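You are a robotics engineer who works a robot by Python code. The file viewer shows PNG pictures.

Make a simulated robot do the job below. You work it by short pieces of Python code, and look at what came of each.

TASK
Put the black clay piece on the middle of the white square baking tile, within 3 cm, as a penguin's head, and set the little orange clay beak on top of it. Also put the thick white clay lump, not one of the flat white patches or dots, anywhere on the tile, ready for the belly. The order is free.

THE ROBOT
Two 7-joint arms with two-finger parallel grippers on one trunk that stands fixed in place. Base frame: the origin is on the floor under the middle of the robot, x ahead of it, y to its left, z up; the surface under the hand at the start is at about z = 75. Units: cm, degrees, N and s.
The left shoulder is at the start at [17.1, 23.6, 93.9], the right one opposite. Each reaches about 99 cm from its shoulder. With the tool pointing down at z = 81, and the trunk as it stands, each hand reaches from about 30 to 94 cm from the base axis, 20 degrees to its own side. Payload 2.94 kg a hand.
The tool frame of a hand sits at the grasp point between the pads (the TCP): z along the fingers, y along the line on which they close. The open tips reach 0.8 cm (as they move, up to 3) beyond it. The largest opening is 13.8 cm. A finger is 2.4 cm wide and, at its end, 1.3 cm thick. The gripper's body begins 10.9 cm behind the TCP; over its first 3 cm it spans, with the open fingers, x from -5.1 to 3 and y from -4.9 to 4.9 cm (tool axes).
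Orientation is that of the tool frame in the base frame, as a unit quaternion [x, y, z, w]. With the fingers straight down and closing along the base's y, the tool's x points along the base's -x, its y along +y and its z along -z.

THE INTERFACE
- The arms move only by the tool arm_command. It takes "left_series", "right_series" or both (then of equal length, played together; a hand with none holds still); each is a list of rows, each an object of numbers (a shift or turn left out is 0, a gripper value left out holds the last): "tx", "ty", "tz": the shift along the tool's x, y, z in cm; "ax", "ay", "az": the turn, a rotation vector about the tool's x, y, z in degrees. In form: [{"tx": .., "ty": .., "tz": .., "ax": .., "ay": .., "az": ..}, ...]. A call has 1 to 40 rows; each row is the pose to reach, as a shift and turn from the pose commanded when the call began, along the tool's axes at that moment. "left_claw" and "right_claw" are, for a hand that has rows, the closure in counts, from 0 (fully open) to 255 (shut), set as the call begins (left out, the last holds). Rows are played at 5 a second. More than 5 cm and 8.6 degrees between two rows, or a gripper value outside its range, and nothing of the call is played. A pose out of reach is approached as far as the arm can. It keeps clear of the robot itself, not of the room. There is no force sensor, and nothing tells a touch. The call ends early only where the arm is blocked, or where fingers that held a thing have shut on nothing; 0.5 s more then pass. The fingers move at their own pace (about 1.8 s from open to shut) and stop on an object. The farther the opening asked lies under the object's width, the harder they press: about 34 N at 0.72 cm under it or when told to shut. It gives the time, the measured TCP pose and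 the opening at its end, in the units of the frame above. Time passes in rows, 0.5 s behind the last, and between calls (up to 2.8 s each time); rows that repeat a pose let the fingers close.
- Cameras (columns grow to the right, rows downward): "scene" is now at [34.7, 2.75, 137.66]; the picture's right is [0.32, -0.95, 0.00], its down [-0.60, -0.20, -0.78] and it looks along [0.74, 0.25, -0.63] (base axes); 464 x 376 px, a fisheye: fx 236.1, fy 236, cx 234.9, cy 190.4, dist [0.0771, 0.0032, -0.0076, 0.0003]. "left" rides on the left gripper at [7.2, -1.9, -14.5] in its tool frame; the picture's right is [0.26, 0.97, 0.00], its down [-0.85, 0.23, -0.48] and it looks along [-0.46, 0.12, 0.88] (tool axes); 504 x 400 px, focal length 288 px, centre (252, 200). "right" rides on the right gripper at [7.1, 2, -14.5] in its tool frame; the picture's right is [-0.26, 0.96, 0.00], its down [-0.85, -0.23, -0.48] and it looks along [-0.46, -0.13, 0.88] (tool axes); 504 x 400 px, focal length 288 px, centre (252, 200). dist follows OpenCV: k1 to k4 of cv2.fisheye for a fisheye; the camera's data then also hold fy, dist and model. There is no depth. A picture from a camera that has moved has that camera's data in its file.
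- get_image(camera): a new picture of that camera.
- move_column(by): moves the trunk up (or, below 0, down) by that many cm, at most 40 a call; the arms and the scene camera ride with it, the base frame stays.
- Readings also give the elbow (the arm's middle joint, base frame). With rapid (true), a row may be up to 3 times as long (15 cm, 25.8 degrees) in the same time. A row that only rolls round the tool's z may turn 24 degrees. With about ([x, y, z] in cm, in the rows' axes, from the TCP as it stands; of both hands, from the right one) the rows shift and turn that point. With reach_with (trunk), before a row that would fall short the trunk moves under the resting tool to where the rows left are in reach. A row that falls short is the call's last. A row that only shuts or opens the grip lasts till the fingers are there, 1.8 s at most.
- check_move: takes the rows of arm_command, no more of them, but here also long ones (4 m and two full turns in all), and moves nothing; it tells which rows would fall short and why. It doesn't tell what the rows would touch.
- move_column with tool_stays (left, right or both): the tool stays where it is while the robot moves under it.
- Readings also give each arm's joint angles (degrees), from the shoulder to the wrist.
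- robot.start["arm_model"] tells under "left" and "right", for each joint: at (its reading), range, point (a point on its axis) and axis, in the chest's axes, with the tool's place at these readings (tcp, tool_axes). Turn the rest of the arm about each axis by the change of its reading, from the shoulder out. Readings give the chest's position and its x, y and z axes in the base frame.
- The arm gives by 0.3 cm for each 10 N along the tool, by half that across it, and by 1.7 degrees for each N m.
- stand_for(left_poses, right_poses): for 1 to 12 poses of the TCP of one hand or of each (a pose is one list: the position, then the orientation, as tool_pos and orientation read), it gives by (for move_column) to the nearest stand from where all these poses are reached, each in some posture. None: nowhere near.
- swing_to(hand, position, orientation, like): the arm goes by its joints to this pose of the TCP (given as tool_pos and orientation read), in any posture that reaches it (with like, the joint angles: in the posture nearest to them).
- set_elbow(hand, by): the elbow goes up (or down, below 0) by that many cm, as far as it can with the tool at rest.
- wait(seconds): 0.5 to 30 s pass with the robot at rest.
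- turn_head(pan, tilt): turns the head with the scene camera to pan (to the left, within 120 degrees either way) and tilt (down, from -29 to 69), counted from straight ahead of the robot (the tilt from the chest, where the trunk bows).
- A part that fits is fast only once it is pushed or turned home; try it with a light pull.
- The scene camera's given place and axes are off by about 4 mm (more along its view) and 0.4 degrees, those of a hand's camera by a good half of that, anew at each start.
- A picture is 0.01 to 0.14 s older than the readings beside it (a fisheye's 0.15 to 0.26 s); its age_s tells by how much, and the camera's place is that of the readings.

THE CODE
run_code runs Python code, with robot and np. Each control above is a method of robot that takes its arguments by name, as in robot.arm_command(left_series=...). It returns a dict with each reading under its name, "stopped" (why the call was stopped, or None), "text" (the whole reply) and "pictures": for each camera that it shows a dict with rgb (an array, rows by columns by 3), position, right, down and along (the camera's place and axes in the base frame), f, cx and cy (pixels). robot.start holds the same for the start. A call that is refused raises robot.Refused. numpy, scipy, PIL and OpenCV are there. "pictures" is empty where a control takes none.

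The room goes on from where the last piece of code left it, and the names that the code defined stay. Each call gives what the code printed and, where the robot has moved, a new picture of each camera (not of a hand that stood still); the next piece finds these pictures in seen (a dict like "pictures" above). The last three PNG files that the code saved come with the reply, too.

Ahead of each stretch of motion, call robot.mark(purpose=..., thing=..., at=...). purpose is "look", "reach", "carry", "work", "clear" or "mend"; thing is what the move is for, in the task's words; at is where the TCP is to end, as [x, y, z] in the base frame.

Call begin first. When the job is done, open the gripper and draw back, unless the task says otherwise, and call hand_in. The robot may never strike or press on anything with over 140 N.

Request:
begin()

```text
The code runs in /workdir/runs/start0.
t: 0.0
left_tool_pos: [42.49, 28.33, 101.68]
left_orientation: [0.001, 1.0, -0.001, -0.001]
left_width: 13.82
left_joint angles: [157.4, 96.3, -91.0, 110.8, -49.4, 115.2, -126.0]
left_elbow: [27.8, 55.24, 110.78]
right_tool_pos: [69.06, -15.39, 98.68]
right_orientation: [0.0, 1.0, 0.001, 0.0]
right_width: 13.82
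right_joint angles: [128.1, 58.6, -61.7, 88.0, 113.9, -115.2, 66.3]
right_elbow: [47.95, -39.72, 108.67]
trunk travel left (down, up): [-8.2, 65.2]
chest position: [13.08, 0.08, 91.02]
chest axes: [[0.9327, -0.0004, -0.3607], [0.0004, 1.0, -0.0001], [0.3607, 0.0, 0.9327]]
head pan, tilt: [18.5, 39.1]
at 0 s; pictures: scene, right, left
```

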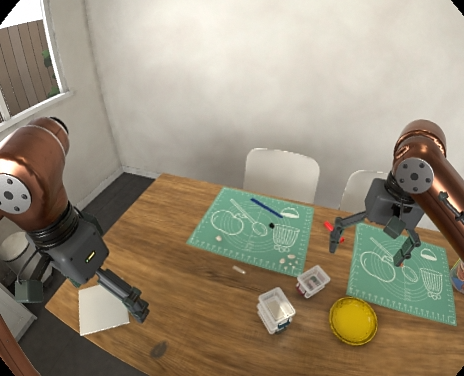

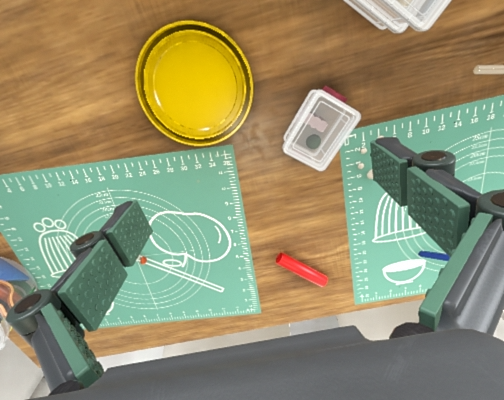

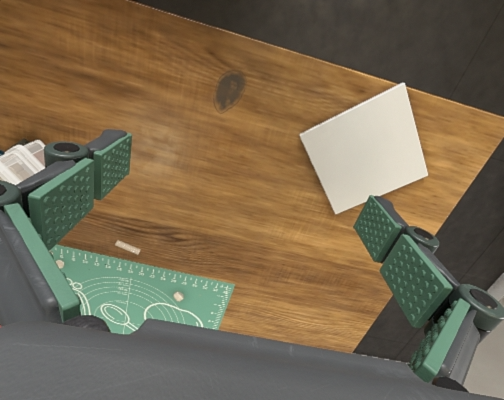

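```python
from PIL import Image
import cv2
print(robot.start.keys())
P=robot.start['pictures']
for k,p in P.items():
    print(k,{a:b for a,b in p.items() if a!='rgb'})
def up(p,name,box=None,s=3):
    im=Image.fromarray(p['rgb'])
    if box: im=im.crop(box)
    im=im.resize((im.width*s,im.height*s),Image.BICUBIC); im.save(name)
up(P['scene'],'a.png',(170,170,464,360),5)
up(P['right'],'b.png',None,3)
up(P['left'],'c.png',None,3)
print(robot.start['arm_model'])
```

```text
dict_keys(['stopped', 'text', 't', 'left_tool_pos', 'left_orientation', 'left_width', 'left_joint angles', 'left_elbow', 'right_tool_pos', 'right_orientation', 'right_width', 'right_joint angles', 'right_elbow', 'trunk travel left (down, up)', 'chest position', 'chest axes', 'head pan, tilt', 'pictures', 'arm_model'])
scene {'position': array([ 34.7 ,   2.75, 137.66]), 'right': array([ 0.3163, -0.9487,  0.    ]), 'down': array([-0.5983, -0.1995, -0.7761]), 'along': array([ 0.7362,  0.2455, -0.6306]), 'f': 236.1, 'cx': 234.9, 'cy': 190.4, 'fy': 236.0, 'dist': array([ 0.0771,  0.0032, -0.0076,  0.0003]), 'model': 'fisheye', 'age_s': 0.176}
right {'position': array([ 61.87, -13.41, 113.22]), 'right': array([ 2.608e-01,  9.654e-01, -4.000e-04]), 'down': array([ 0.8494, -0.2292,  0.4753]), 'along': array([ 0.4586, -0.1243, -0.8799]), 'f': 288.3, 'cx': 252.0, 'cy': 200.0, 'age_s': 0.033}
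left {'position': array([ 35.31,  26.5 , 116.1 ]), 'right': array([-0.262 ,  0.965 , -0.0012]), 'down': array([0.8487, 0.231 , 0.4757]), 'along': array([ 0.4594,  0.1237, -0.8796]), 'f': 288.3, 'cx': 252.0, 'cy': 200.0, 'age_s': 0.039}
{'left': {'at': [157.39, 96.31, -91.04, 110.81, -49.4, 115.16, -126.02], 'range': [[-66.0, 170.0], [-23.0, 147.0], [-147.0, 147.0], [2.0, 144.0], [-164.0, 164.0], [-115.0, 115.0], [-172.0, 172.0]], 'point': [[1.95, 17.48, 0.01], [2.79, 23.63, 4.02], [3.6, 33.59, 9.15], [6.74, 55.42, 23.67], [11.19, 49.44, 32.44], [14.3, 28.39, 44.36], [16.29, 28.39, 39.24]], 'axis': [[0.0002, -0.9553, -0.2956], [-0.9234, -0.1137, 0.3667], [-0.0723, -0.8867, -0.4568], [0.9163, 0.1218, -0.3814], [-0.3425, 0.732, -0.5889], [0.7539, 0.5882, 0.2928], [-0.3619, -0.0001, 0.9322]], 'slides': [False, False, False, False, False, False, False], 'tcp': [23.6, 28.39, 20.41], 'tool_axes': [[-0.9322, -0.0001, -0.3619], [-0.0002, 1.0, 0.0001], [0.3619, 0.0001, -0.9322]]}, 'right': {'at': [128.11, 58.61, -61.67, 87.95, 113.94, -115.17, 66.3], 'range': [[-66.0, 170.0], [-23.0, 147.0], [-147.0, 147.0], [2.0, 144.0], [-164.0, 164.0], [-115.0, 115.0], [-172.0, 172.0]], 'point': [[1.95, -17.51, 0.0], [3.67, -23.86, 3.38], [10.29, -29.42, 10.54], [26.27, -39.72, 28.86], [30.18, -32.22, 36.66], [40.14, -15.37, 51.22], [42.13, -15.37, 46.09]], 'axis': [[-0.0001, -0.9554, 0.2954], [0.6176, -0.2324, -0.7514], [0.5897, -0.4954, 0.6379], [-0.7906, -0.1926, 0.5813], [0.186, 0.8288, 0.5277], [0.854, -0.402, 0.3303], [0.3606, -0.0002, -0.9327]], 'slides': [False, False, False, False, False, False, False], 'tcp': [49.41, -15.38, 27.25], 'tool_axes': [[-0.9327, 0.0, -0.3606], [0.0001, 1.0, -0.0002], [0.3606, -0.0002, -0.9327]]}}
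at 0 s; pictures: a.png, b.png, c.png
```

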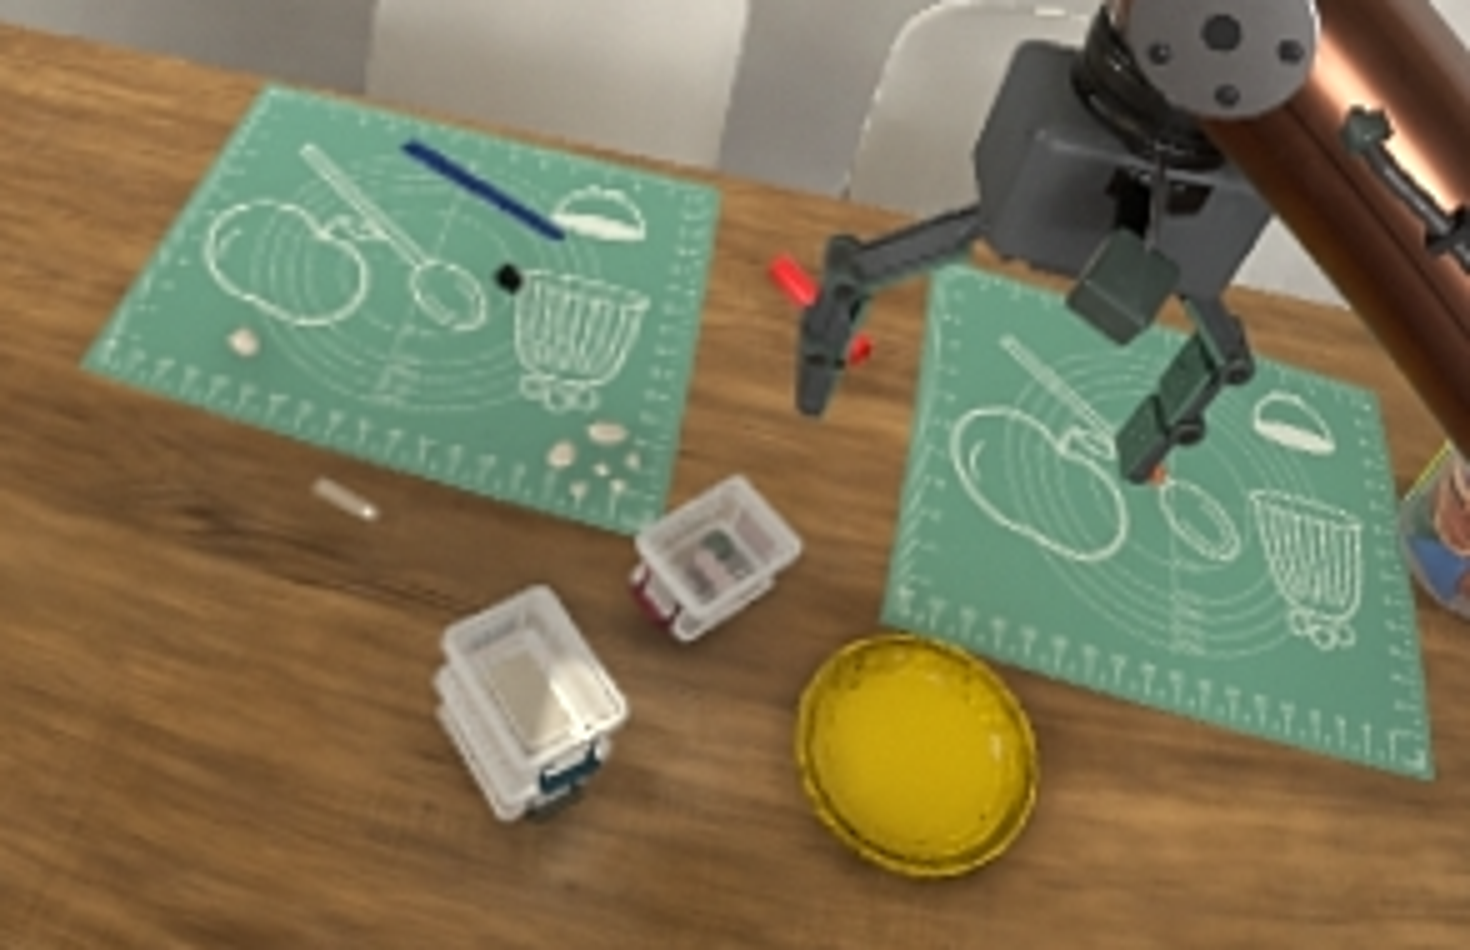

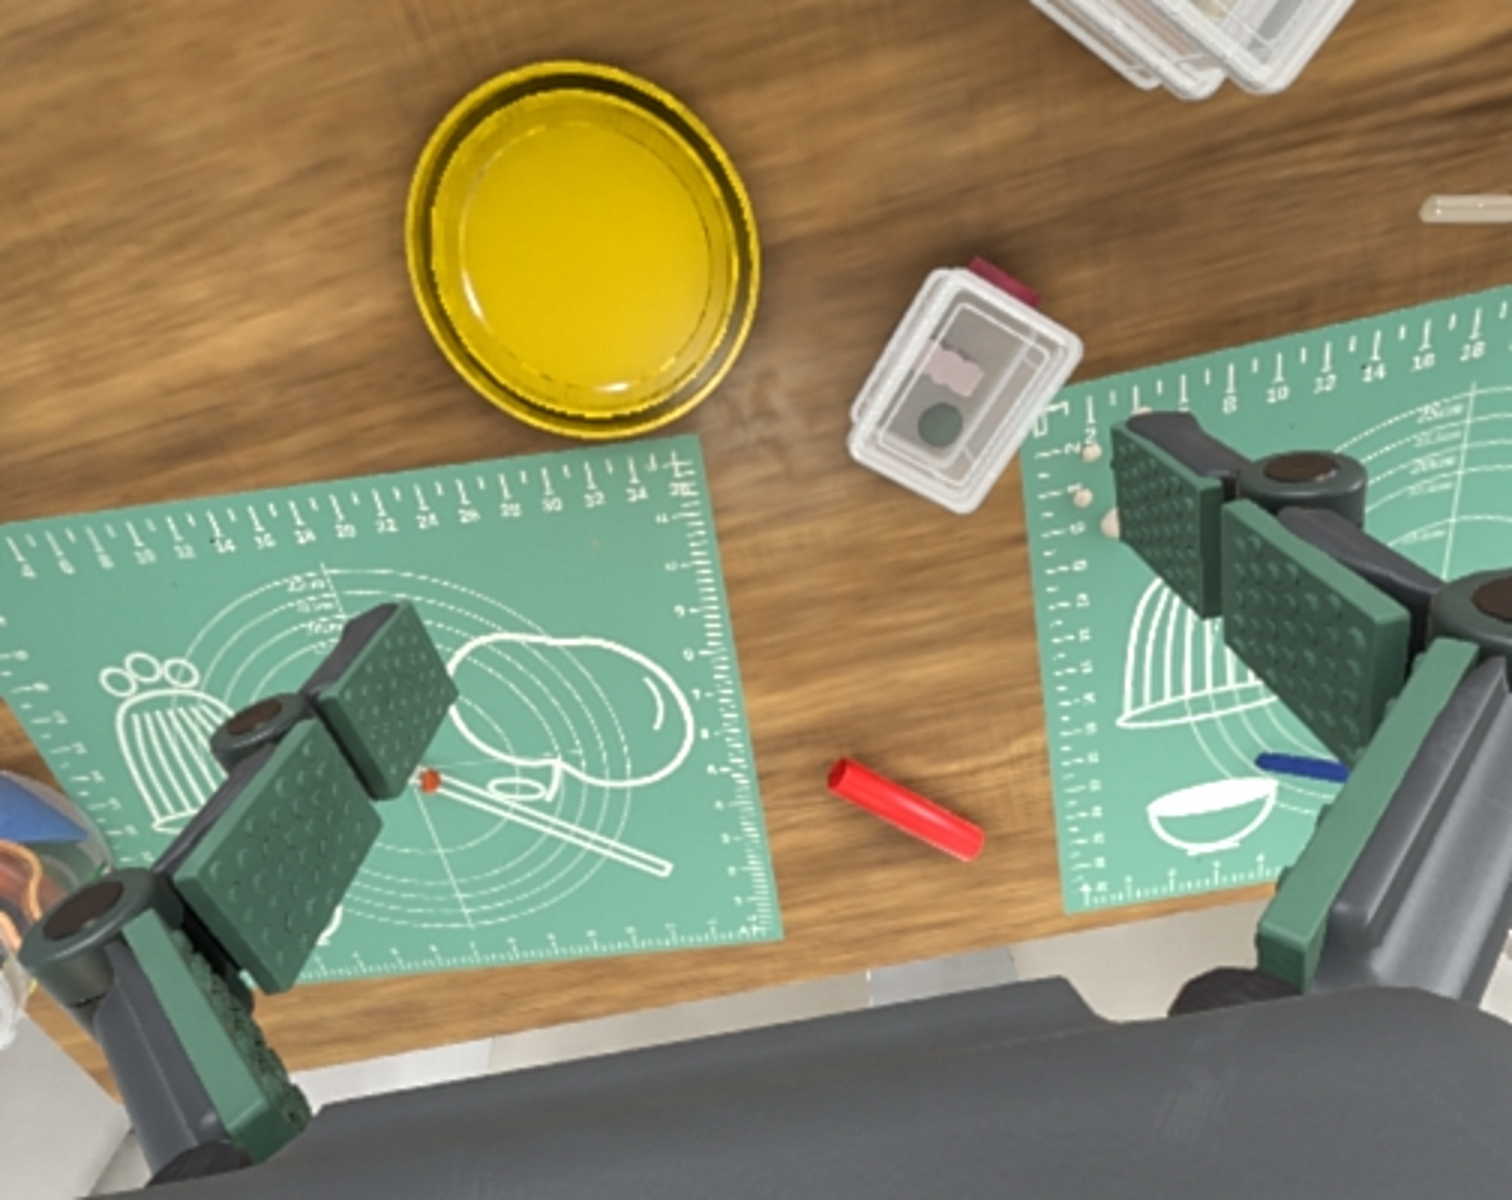

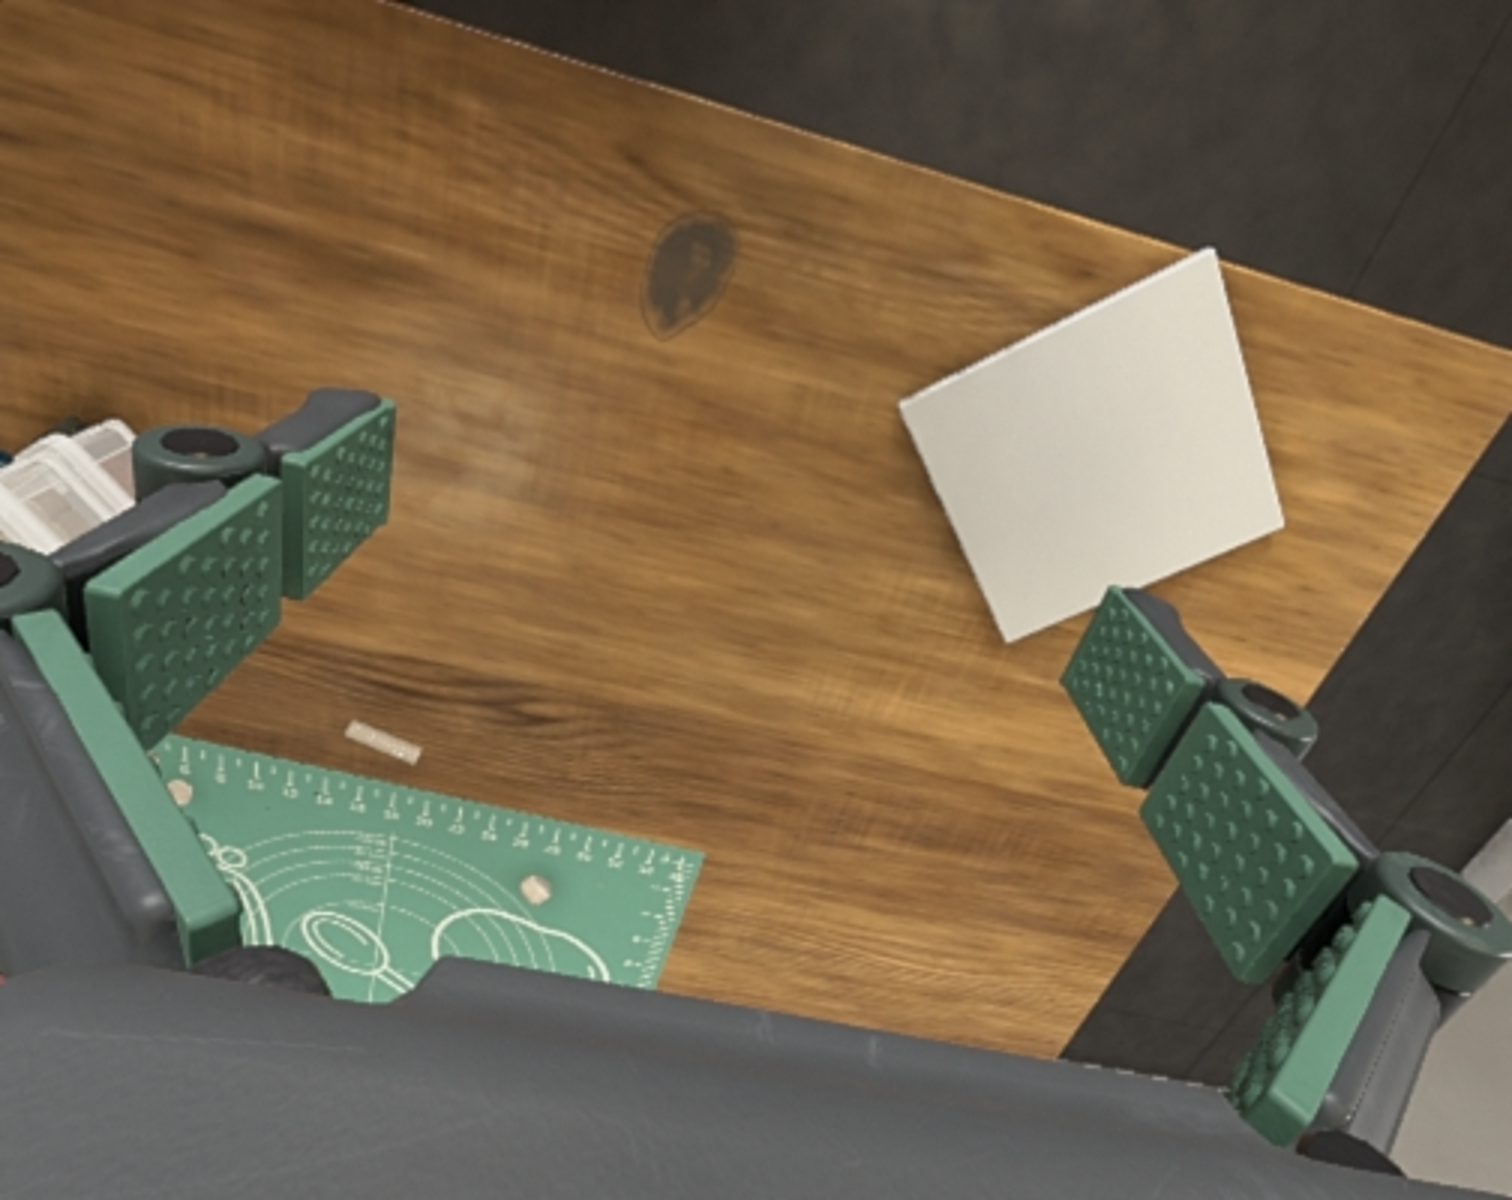

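```python
from scipy.spatial.transform import Rotation as R, Slerp
np.set_printoptions(precision=2,suppress=True)
def ray(p,u,v):
    if p.get('model')=='fisheye':
        K=np.array([[p['f'],0,p['cx']],[0,p['fy'],p['cy']],[0,0,1]])
        x,y=cv2.fisheye.undistortPoints(np.array([[[u,v]]],float),K,np.array(p['dist'],float))[0,0]
    else:
        x=(u-p['cx'])/p['f'];y=(v-p['cy'])/p['f']
    d=p['along']+x*p['right']+y*p['down']
    return np.array(p['position'],float),d/np.linalg.norm(d)
def onz(p,u,v,z):
    o,d=ray(p,u,v);return o+d*(z-o[2])/d[2]
def tri(*obs):
    A=np.zeros((3,3));b=np.zeros(3);rs=[]
    for p,u,v in obs:
        o,d=ray(p,u,v);M=np.eye(3)-np.outer(d,d);A+=M;b+=M@o;rs.append((o,M))
    X=np.linalg.solve(A,b)
    return X,[round(float(np.linalg.norm(M@(X-o))),2) for o,M in rs]
def proj(p,X):
    d=np.array(X,float)-p['position'];c=np.array([d@p['right'],d@p['down'],d@p['along']])
    if p.get('model')=='fisheye':
        K=np.array([[p['f'],0,p['cx']],[0,p['fy'],p['cy']],[0,0,1]])
        return cv2.fisheye.distortPoints(np.array([[c[:2]/c[2]]]),K,np.array(p['dist'],float))[0,0]
    return np.array([p['cx']+p['f']*c[0]/c[2],p['cy']+p['f']*c[1]/c[2]])
S,L,Rr=P['scene'],P['left'],P['right']
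def sc(x,y): return (S,170+x/5-.5,170+y/5-.5)
def l3(x,y): return (L,x/3-.5,y/3-.5)
def r3(x,y): return (Rr,x/3-.5,y/3-.5)
print('white lump',tri(sc(244,342),l3(537,889)))
print('mat corner',tri(sc(81,368),l3(705,853)))
print('beak',tri(sc(1158,475),r3(430,781)))
print('mat2 corner',tri(sc(881,622),r3(698,434)),tri(sc(933,260),r3(782,938)))
print('mat1 corner',tri(sc(721,189),r3(1066,912)))
print('black',onz(*sc(509,277),76))
print('patch',tri(sc(562,453),l3(180,792)))
for c in [(900,405),(1213,248),(1284,524),(1007,643)]: print(onz(*l3(*c),75.6), proj(S,onz(*l3(*c),75.6)))
up(S,'a.png',(60,260,160,350),10)
up(S,'b.png',(205,205,310,280),12)
up(Rr,'c.png',(123,240,163,280),20)
```

```text
white lump (array([81.11, 24.05, 75.5 ]), [0.23, 0.23])
mat corner (array([76.11, 34.06, 74.45]), [0.19, 0.19])
beak (array([ 89.32, -40.85,  73.16]), [0.11, 0.11])
mat2 corner (array([ 73.01, -19.33,  73.99]), [0.02, 0.02]) (array([105.6 , -23.63,  74.58]), [0.37, 0.37])
mat1 corner (array([107.87,  -5.99,  74.97]), [0.12, 0.12])
black [92.36  8.38 76.  ]
patch (array([78.75,  1.88, 75.48]), [0.26, 0.26])
[44.47 35.94 75.6 ] [128.62 323.96]
[34.35 46.76 75.6 ] [ 79.31 337.51]
[45.13 56.8  75.6 ] [ 77.57 292.48]
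[55.37 46.02 75.6 ] [121.61 279.53]
at 0 s; pictures: a.png, b.png, c.png
```

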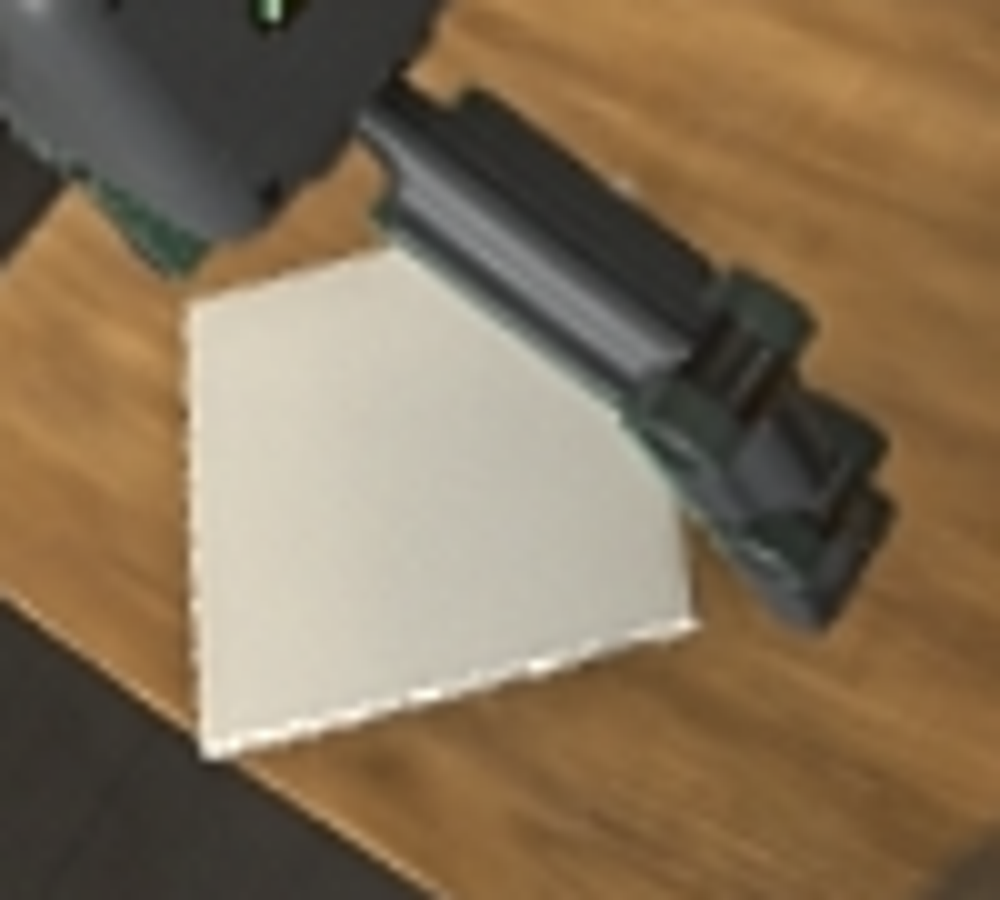

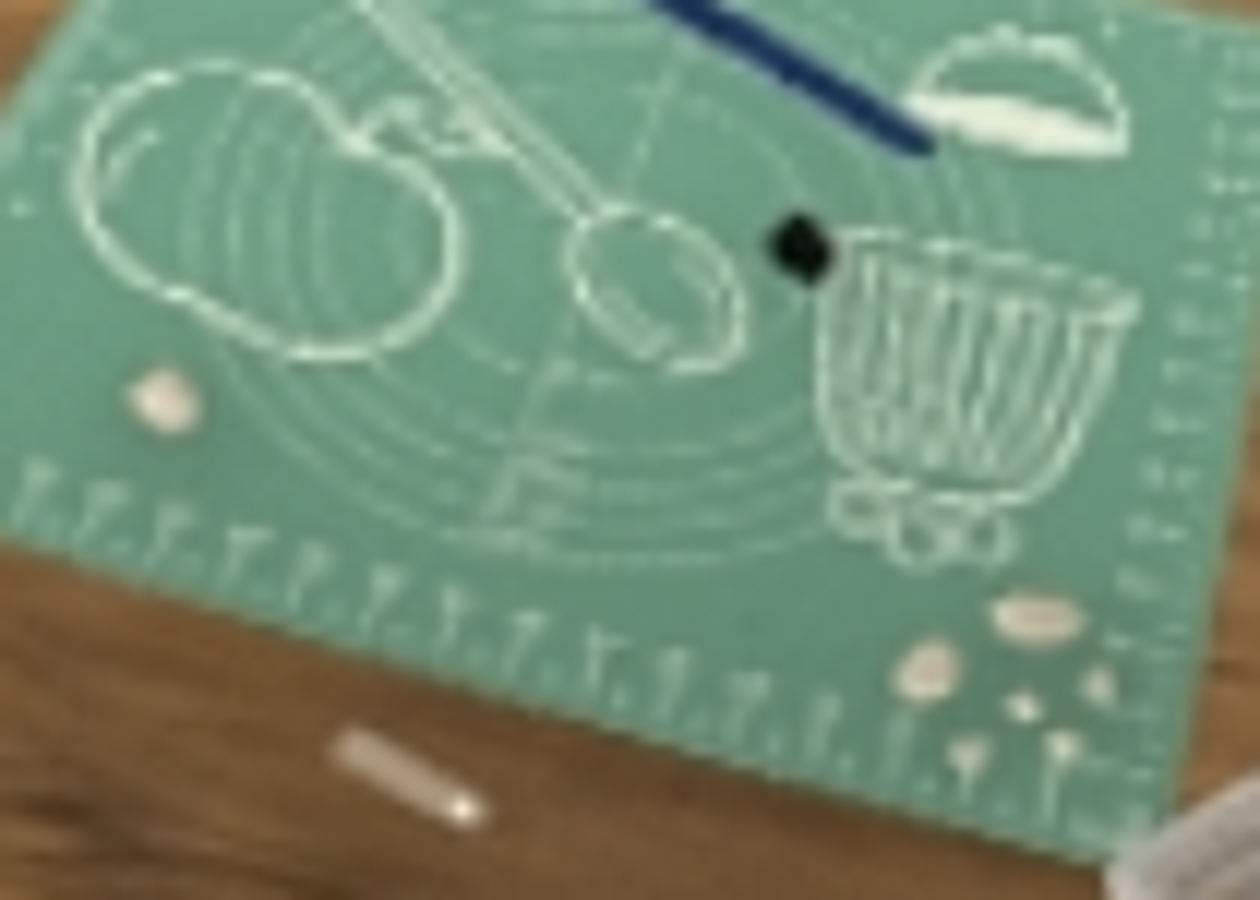

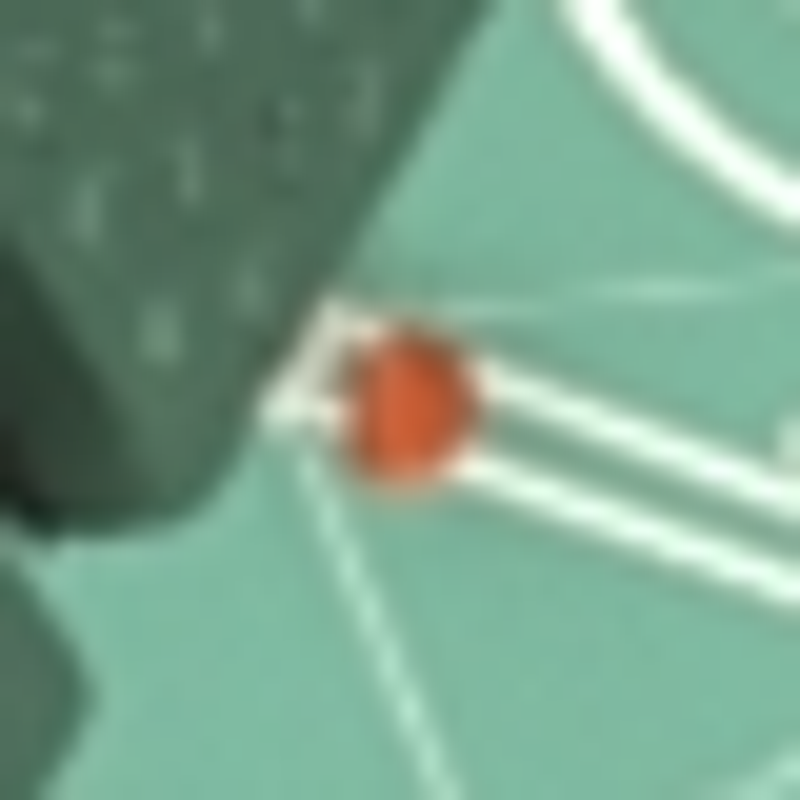

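```python
print('beak',onz(Rr,143,260,75.5))
def ori(yaw=0,tilt=0,side=0):
    # yaw about base z; tilt: fingers lean forward (away along yaw direction)
    return R.from_euler('z',yaw,degrees=True)*R.from_euler('y',-tilt,degrees=True)*R.from_euler('x',side,degrees=True)*R.from_quat([0,1,0,0])
print(ori(0,20).as_matrix())
def pose(p,r): return list(map(float,p))+list(map(float,r.as_quat()))
def sf(hand,ps):
    try:
        r=robot.stand_for(**{hand+'_poses':ps}); return r['text']
    except robot.Refused as e: return 'ref '+str(e)
for t in (0,10,20,30):
    print('black',t,sf('left',[pose([92.5,8.4,78],ori(-10,t))]))
    print('white',t,sf('left',[pose([81,24,78],ori(0,t))]))
    print('tileL',t,sf('left',[pose([44.8,46.4,79],ori(20,t))]))
    print('beak',t,sf('right',[pose([87.8,-39.4,78],ori(-10,t))]))
    print('tileR',t,sf('right',[pose([44.8,46.4,80],ori(65,t))]))
```

```text
beak [ 87.8  -39.35  75.5 ]
[[-0.94  0.    0.34]
 [ 0.    1.    0.  ]
 [-0.34  0.   -0.94]]
black 0 by: None
white 0 by: 0.0
tileL 0 by: 0.0
beak 0 by: None
tileR 0 by: None
black 10 by: None
white 10 by: 0.0
tileL 10 by: 0.0
beak 10 by: 0.0
tileR 10 by: None
black 20 by: 0.0
white 20 by: 0.0
tileL 20 by: 0.0
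beak 20 by: 0.0
tileR 20 by: 10.0
black 30 by: 0.0
white 30 by: 0.0
tileL 30 by: 0.0
beak 30 by: 0.0
tileR 30 by: 10.0
at 0 s; pictures: scene
```

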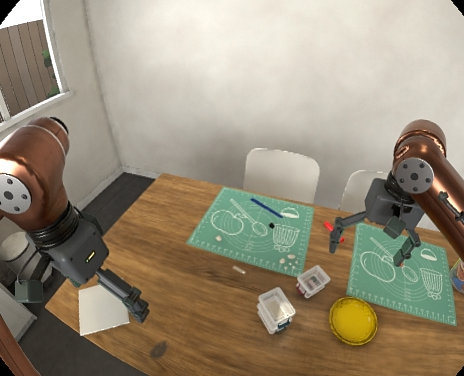

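```python
import time
t0=time.time()
for t in (12,14,16,18):
    print('black',t,[sf('left',[pose([92.8,8.4,78],ori(y,t))]) for y in (-30,-10,10)])
for t in (4,6,8):
    print('beak',t,[sf('right',[pose([87.8,-39.4,78],ori(y,t))]) for y in (-30,-10,10)])
print(time.time()-t0)
for t in (12,15,20,25,30,40):
    print('tileR',t,[sf('right',[pose(np.array([44.8,46.4,77.5])-2.3*ori(y,t).as_matrix()[:,2],ori(y,t))]) for y in (30,50,65,80,95,110)])
print(time.time()-t0)
```

```text
black 12 ['by: None', 'by: None', 'by: None']
black 14 ['by: None', 'by: None', 'by: None']
black 16 ['by: None', 'by: None', 'by: None']
black 18 ['by: None', 'by: None', 'by: None']
beak 4 ['by: None', 'by: None', 'by: None']
beak 6 ['by: None', 'by: None', 'by: None']
beak 8 ['by: 0.0', 'by: 0.0', 'by: 0.0']
3.1011345386505127
tileR 12 ['by: None', 'by: None', 'by: None', 'by: None', 'by: None', 'by: None']
tileR 15 ['by: None', 'by: None', 'by: None', 'by: None', 'by: None', 'by: None']
tileR 20 ['by: 10.0', 'by: 10.0', 'by: 10.0', 'by: 10.0', 'by: 10.0', 'by: None']
tileR 25 ['by: 10.0', 'by: 10.0', 'by: 10.0', 'by: 10.0', 'by: 10.0', 'by: 0.0']
tileR 30 ['by: 10.0', 'by: 0.0', 'by: 10.0', 'by: 10.0', 'by: 10.0', 'by: 0.0']
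tileR 40 ['by: 10.0', 'by: 0.0', 'by: 0.0', 'by: 0.0', 'by: 0.0', 'by: 0.0']
8.472551345825195
at 0 s; pictures: scene
```

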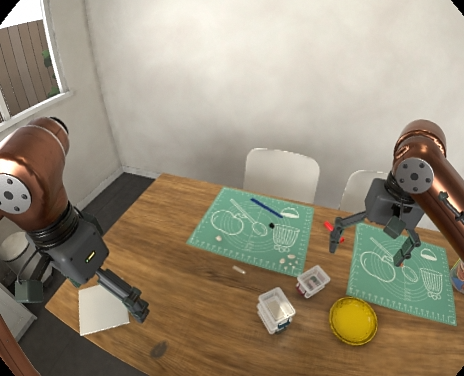

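```python
st=robot.start
CMD={h:(np.array(st[h+'_tool_pos'],float),R.from_quat(st[h+'_orientation'])) for h in ('left','right')}
def rows_from(h,poses,base=None):
    p0,r0=base or CMD[h];out=[]
    for p,r in poses:
        t=r0.inv().apply(np.array(p)-p0);a=np.degrees((r0.inv()*r).as_rotvec())
        out.append(dict(tx=float(t[0]),ty=float(t[1]),tz=float(t[2]),ax=float(a[0]),ay=float(a[1]),az=float(a[2])))
    return out
def chk(h,poses):
    try: return robot.check_move(**{h+'_series':rows_from(h,poses)})['text']
    except robot.Refused as e: return 'ref '+str(e)
def toolcam(p,pos,rot):
    q=dict(p);ri=rot.inv()
    q['position']=ri.apply(p['position']-pos)
    for k in('right','down','along'): q[k]=ri.apply(p[k])
    return q
LT=toolcam(L,*CMD['left']);RT=toolcam(Rr,*CMD['right'])
def ony(p,u,v,y):
    o,d=ray(p,u,v);return o+d*(y-o[1])/d[1]
print(LT['position'],RT['position'])
for (x,y),s in [((395,400),-1),((388,522),-1),((305,457),-1),((302,597),-1),((1115,587),1),((1060,681),1),((1200,680),1),((1130,784),1)]:
    print(ony(LT,x/3-.5,y/3-.5,s*6.91))
print(chk('left',[([78,24,88],ori(0,10)),([80.7,24,78],ori(0,10)),([78,24,88],ori(0,10)),([49,46,85],ori(10,10)),([49,46,79],ori(10,10)),([49,46,85],ori(10,10)),([88,9,86],ori(-10,22)),([92,8.5,78],ori(-10,22)),([88,9,86],ori(-10,22)),([44,46,85],ori(10,22)),([44,46,79],ori(10,22))]))
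print(chk('right',[([83,-38.5,86],ori(-10,25)),([87,-39.2,78],ori(-10,25)),([80,-35,92],ori(-10,25)),([65,5,95],ori(30,25)),([44,44,86],ori(65,25)),([44.4,45.5,79.5],ori(65,25))]))
```

```text
[  7.21  -1.87 -14.4 ] [  7.19   2.01 -14.54]
[ 1.53 -6.91  0.62]
[-0.93 -6.91  0.73]
[ 1.68 -6.91 -2.82]
[-0.63 -6.91 -2.81]
[1.52 6.91 0.54]
[-0.88  6.91  0.71]
[ 1.68  6.91 -2.96]
[-0.62  6.91 -2.84]
every row is in reach
right hand would fall short: row 5, 6 (row 5: the arm would meet the other arm; short by 20.7 cm and 16.0 degrees; the last pose is in reach with the trunk moved by -5.0 cm; with reach_with the robot looks for a place from which the rows are in reach)
at 0 s; pictures: scene
```

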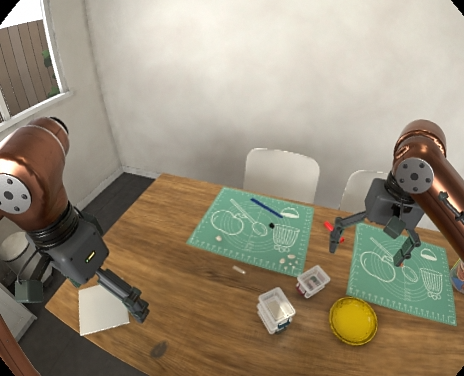

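```python
def projN(p,X):
    d=X-p['position'];c=np.stack([d@p['right'],d@p['down'],d@p['along']],-1)
    xy=c[...,:2]/c[...,2:]
    if p.get('model')=='fisheye':
        K=np.array([[p['f'],0,p['cx']],[0,p['fy'],p['cy']],[0,0,1]])
        return cv2.fisheye.distortPoints(xy.reshape(-1,1,2),K,np.array(p['dist'],float)).reshape(xy.shape)
    return xy*p['f']+np.array([p['cx'],p['cy']])
def ortho(p,c,half=4,n=500):
    # up = +x, left = +y
    g=np.linspace(half,-half,n);X=np.stack([c[0]+g[:,None]+0*g[None,:],c[1]+g[None,:]+0*g[:,None],np.full((n,n),c[2])],-1)
    uv=projN(p,X).astype(np.float32)
    im=cv2.remap(np.ascontiguousarray(p['rgb']),uv[...,0],uv[...,1],cv2.INTER_CUBIC)
    for k in range(-int(half),int(half)+1):
        q=int(round((half-k)/(2*half)*(n-1)))
        cv2.line(im,(q,0),(q,8 if k else 25),(255,0,0),1);cv2.line(im,(0,q),(8 if k else 25,q),(255,0,0),1)
    return im
Image.fromarray(np.hstack([ortho(L,[81.1,24,75.6]),ortho(S,[81.1,24,75.6]),ortho(S,[92.6,8.4,75.8])])).save('a.png')
up(L,'b.png',(160,280,200,312),25)
```

```text
at 0 s; pictures: a.png, b.png
```

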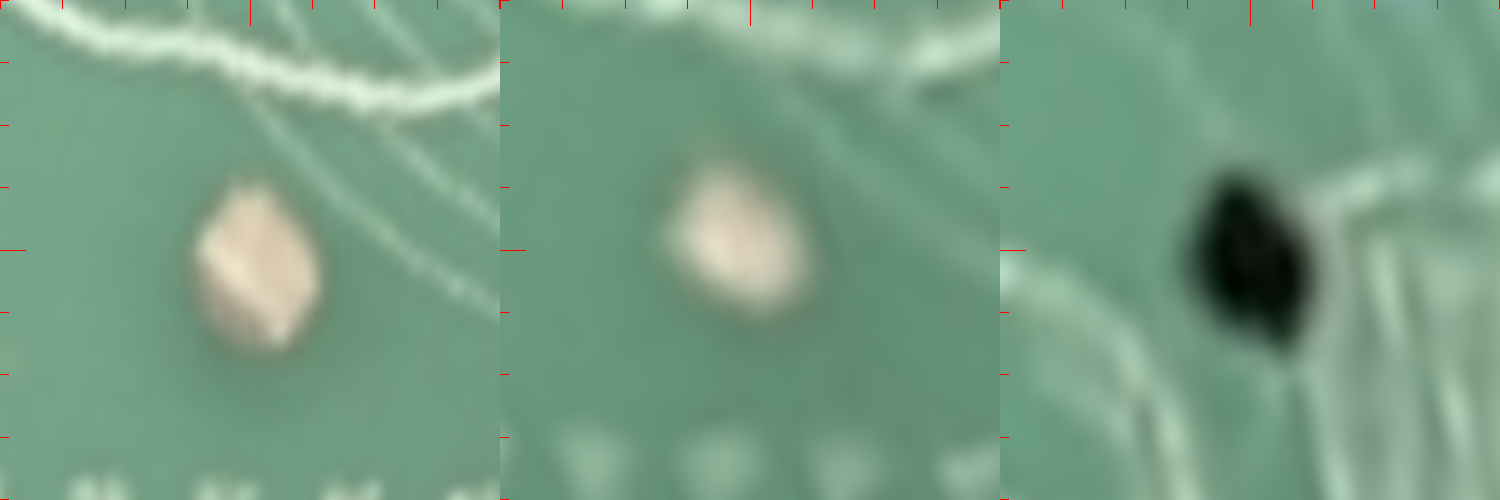

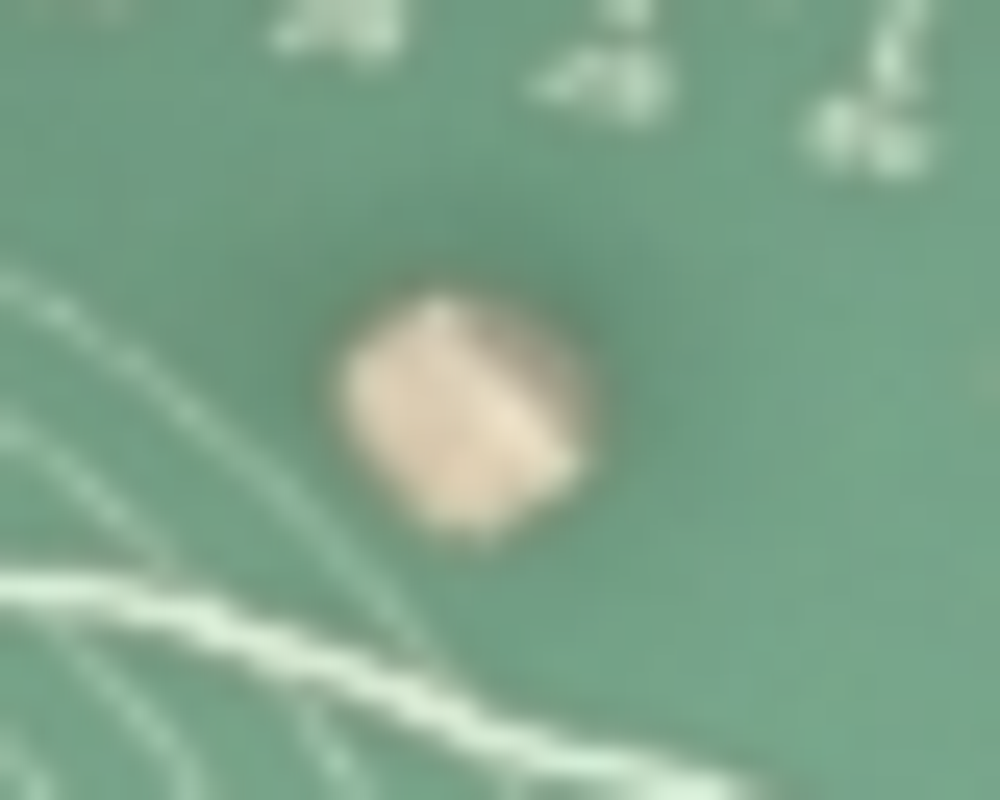

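```python
from scipy.interpolate import PchipInterpolator
def plan(h,way,step=4.0,astep=7.0,nmin=2):
    pts=[CMD[h]]+[(np.array(p,float),r) for p,r in way]
    d=[0]
    for (a,ra),(b,rb) in zip(pts,pts[1:]):
        d.append(d[-1]+max(np.linalg.norm(b-a)/step,np.degrees((ra.inv()*rb).magnitude())/astep,1e-3))
    d=np.array(d);f=PchipInterpolator(d,np.array([p for p,_ in pts]));sl=Slerp(d,R.concatenate([r for _,r in pts]))
    n=max(nmin,int(np.ceil(d[-1]))+1)
    while True:
        w=np.ones(n)
        if n>=5: w[0]=.5;w[-1]=.35;w[-2]=.7
        elif n>=2: w[-1]=.55
        s=np.minimum(np.cumsum(w)/w.sum()*d[-1],d[-1])
        ps=[(f(x),sl(x)) for x in s];al=[pts[0]]+ps
        if all(np.linalg.norm(b[0]-a[0])<min(4.9,step*1.2) and np.degrees((a[1].inv()*b[1]).magnitude())<8.4 for a,b in zip(al,al[1:])): return ps
        n+=1
LAST={}
def show(r,h):
    print('t',r['t'],'stopped',r['stopped'],'| pos',r[h+'_tool_pos'],'cmd',CMD[h][0],'angerr',round(float(np.degrees((CMD[h][1].inv()*R.from_quat(r[h+'_orientation'])).magnitude())),2),'w',r[h+'_width'],'q',r[h+'_joint angles'],'elbow',r[h+'_elbow'],'chest',r['chest position'])
def play(h,ps,claw=None,**kw):
    a={h+'_series':rows_from(h,ps)}
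    if claw is not None:a[h+'_claw']=int(claw)
    r=robot.arm_command(**a,**kw)
    CMD[h]=(np.array(ps[-1][0],float),ps[-1][1]);show(r,h)
    if r['stopped']:
        print(r['text']);CMD[h]=(np.array(r[h+'_tool_pos'],float),R.from_quat(r[h+'_orientation']))
    LAST['r']=r
    return r
def go(h,way,claw=None,step=4.0,astep=7.0,nmin=2,**kw): return play(h,plan(h,way,step,astep,nmin),claw,**kw)
print(chk('left',[([80,23.5,87],ori(35,0)),([81,24,78],ori(40,0))]))
print(chk('left',[([79,23.5,86],ori(35,0)),([81,24,78],ori(40,0))]))
```

```text
every row is in reach
every row is in reach
at 0 s; pictures: scene
```

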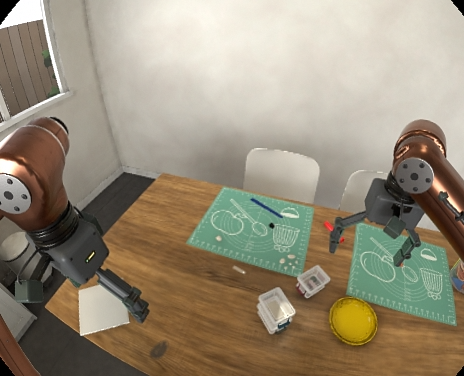

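```python
robot.mark(purpose='reach',thing='thick white clay lump',at=[81,24,78.1])
r=go('left',[([66,25.3,94],ori(22,0)),([79.8,23.8,85.5],ori(35,0))],claw=185)
print(r['pictures'].keys())
```

```text
t 3.9 stopped None | pos [79.75, 24.06, 85.53] cmd [79.8 23.8 85.5] angerr 0.23 w 3.78 q [130.1, 58.1, -102.8, 53.8, -62.8, 93.6, -124.8] elbow [48.5, 39.37, 107.63] chest [13.09, 0.08, 91.04]
dict_keys([])
at 4 s; pictures: scene, left
```

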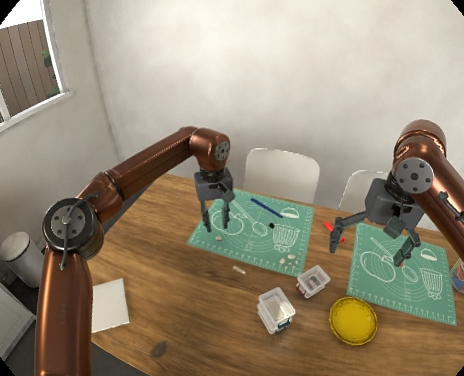

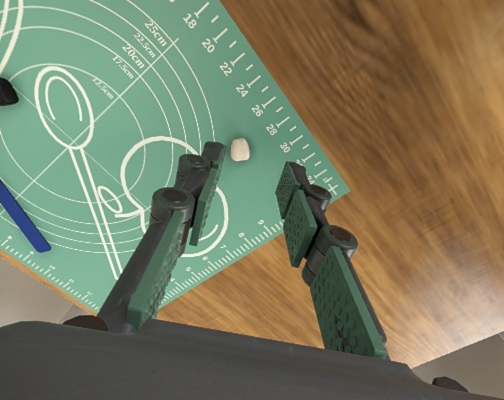

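```python
L1=seen['left'];S1=seen['scene'];r1=LAST['r']
print({a:b for a,b in L1.items() if a!='rgb'})
up(L1,'a.png',(180,120,360,280),7)
up(L1,'b.png',None,3)
up(L,'c.png',(40,230,250,340),7)
```

```text
{'position': array([ 75.09,  18.43, 100.19]), 'right': array([-0.77,  0.64, -0.  ]), 'down': array([0.56, 0.68, 0.48]), 'along': array([ 0.31,  0.36, -0.88]), 'f': 288.3, 'cx': 252.0, 'cy': 200.0, 'age_s': 0.029}
at 4 s; pictures: a.png, b.png, c.png
```

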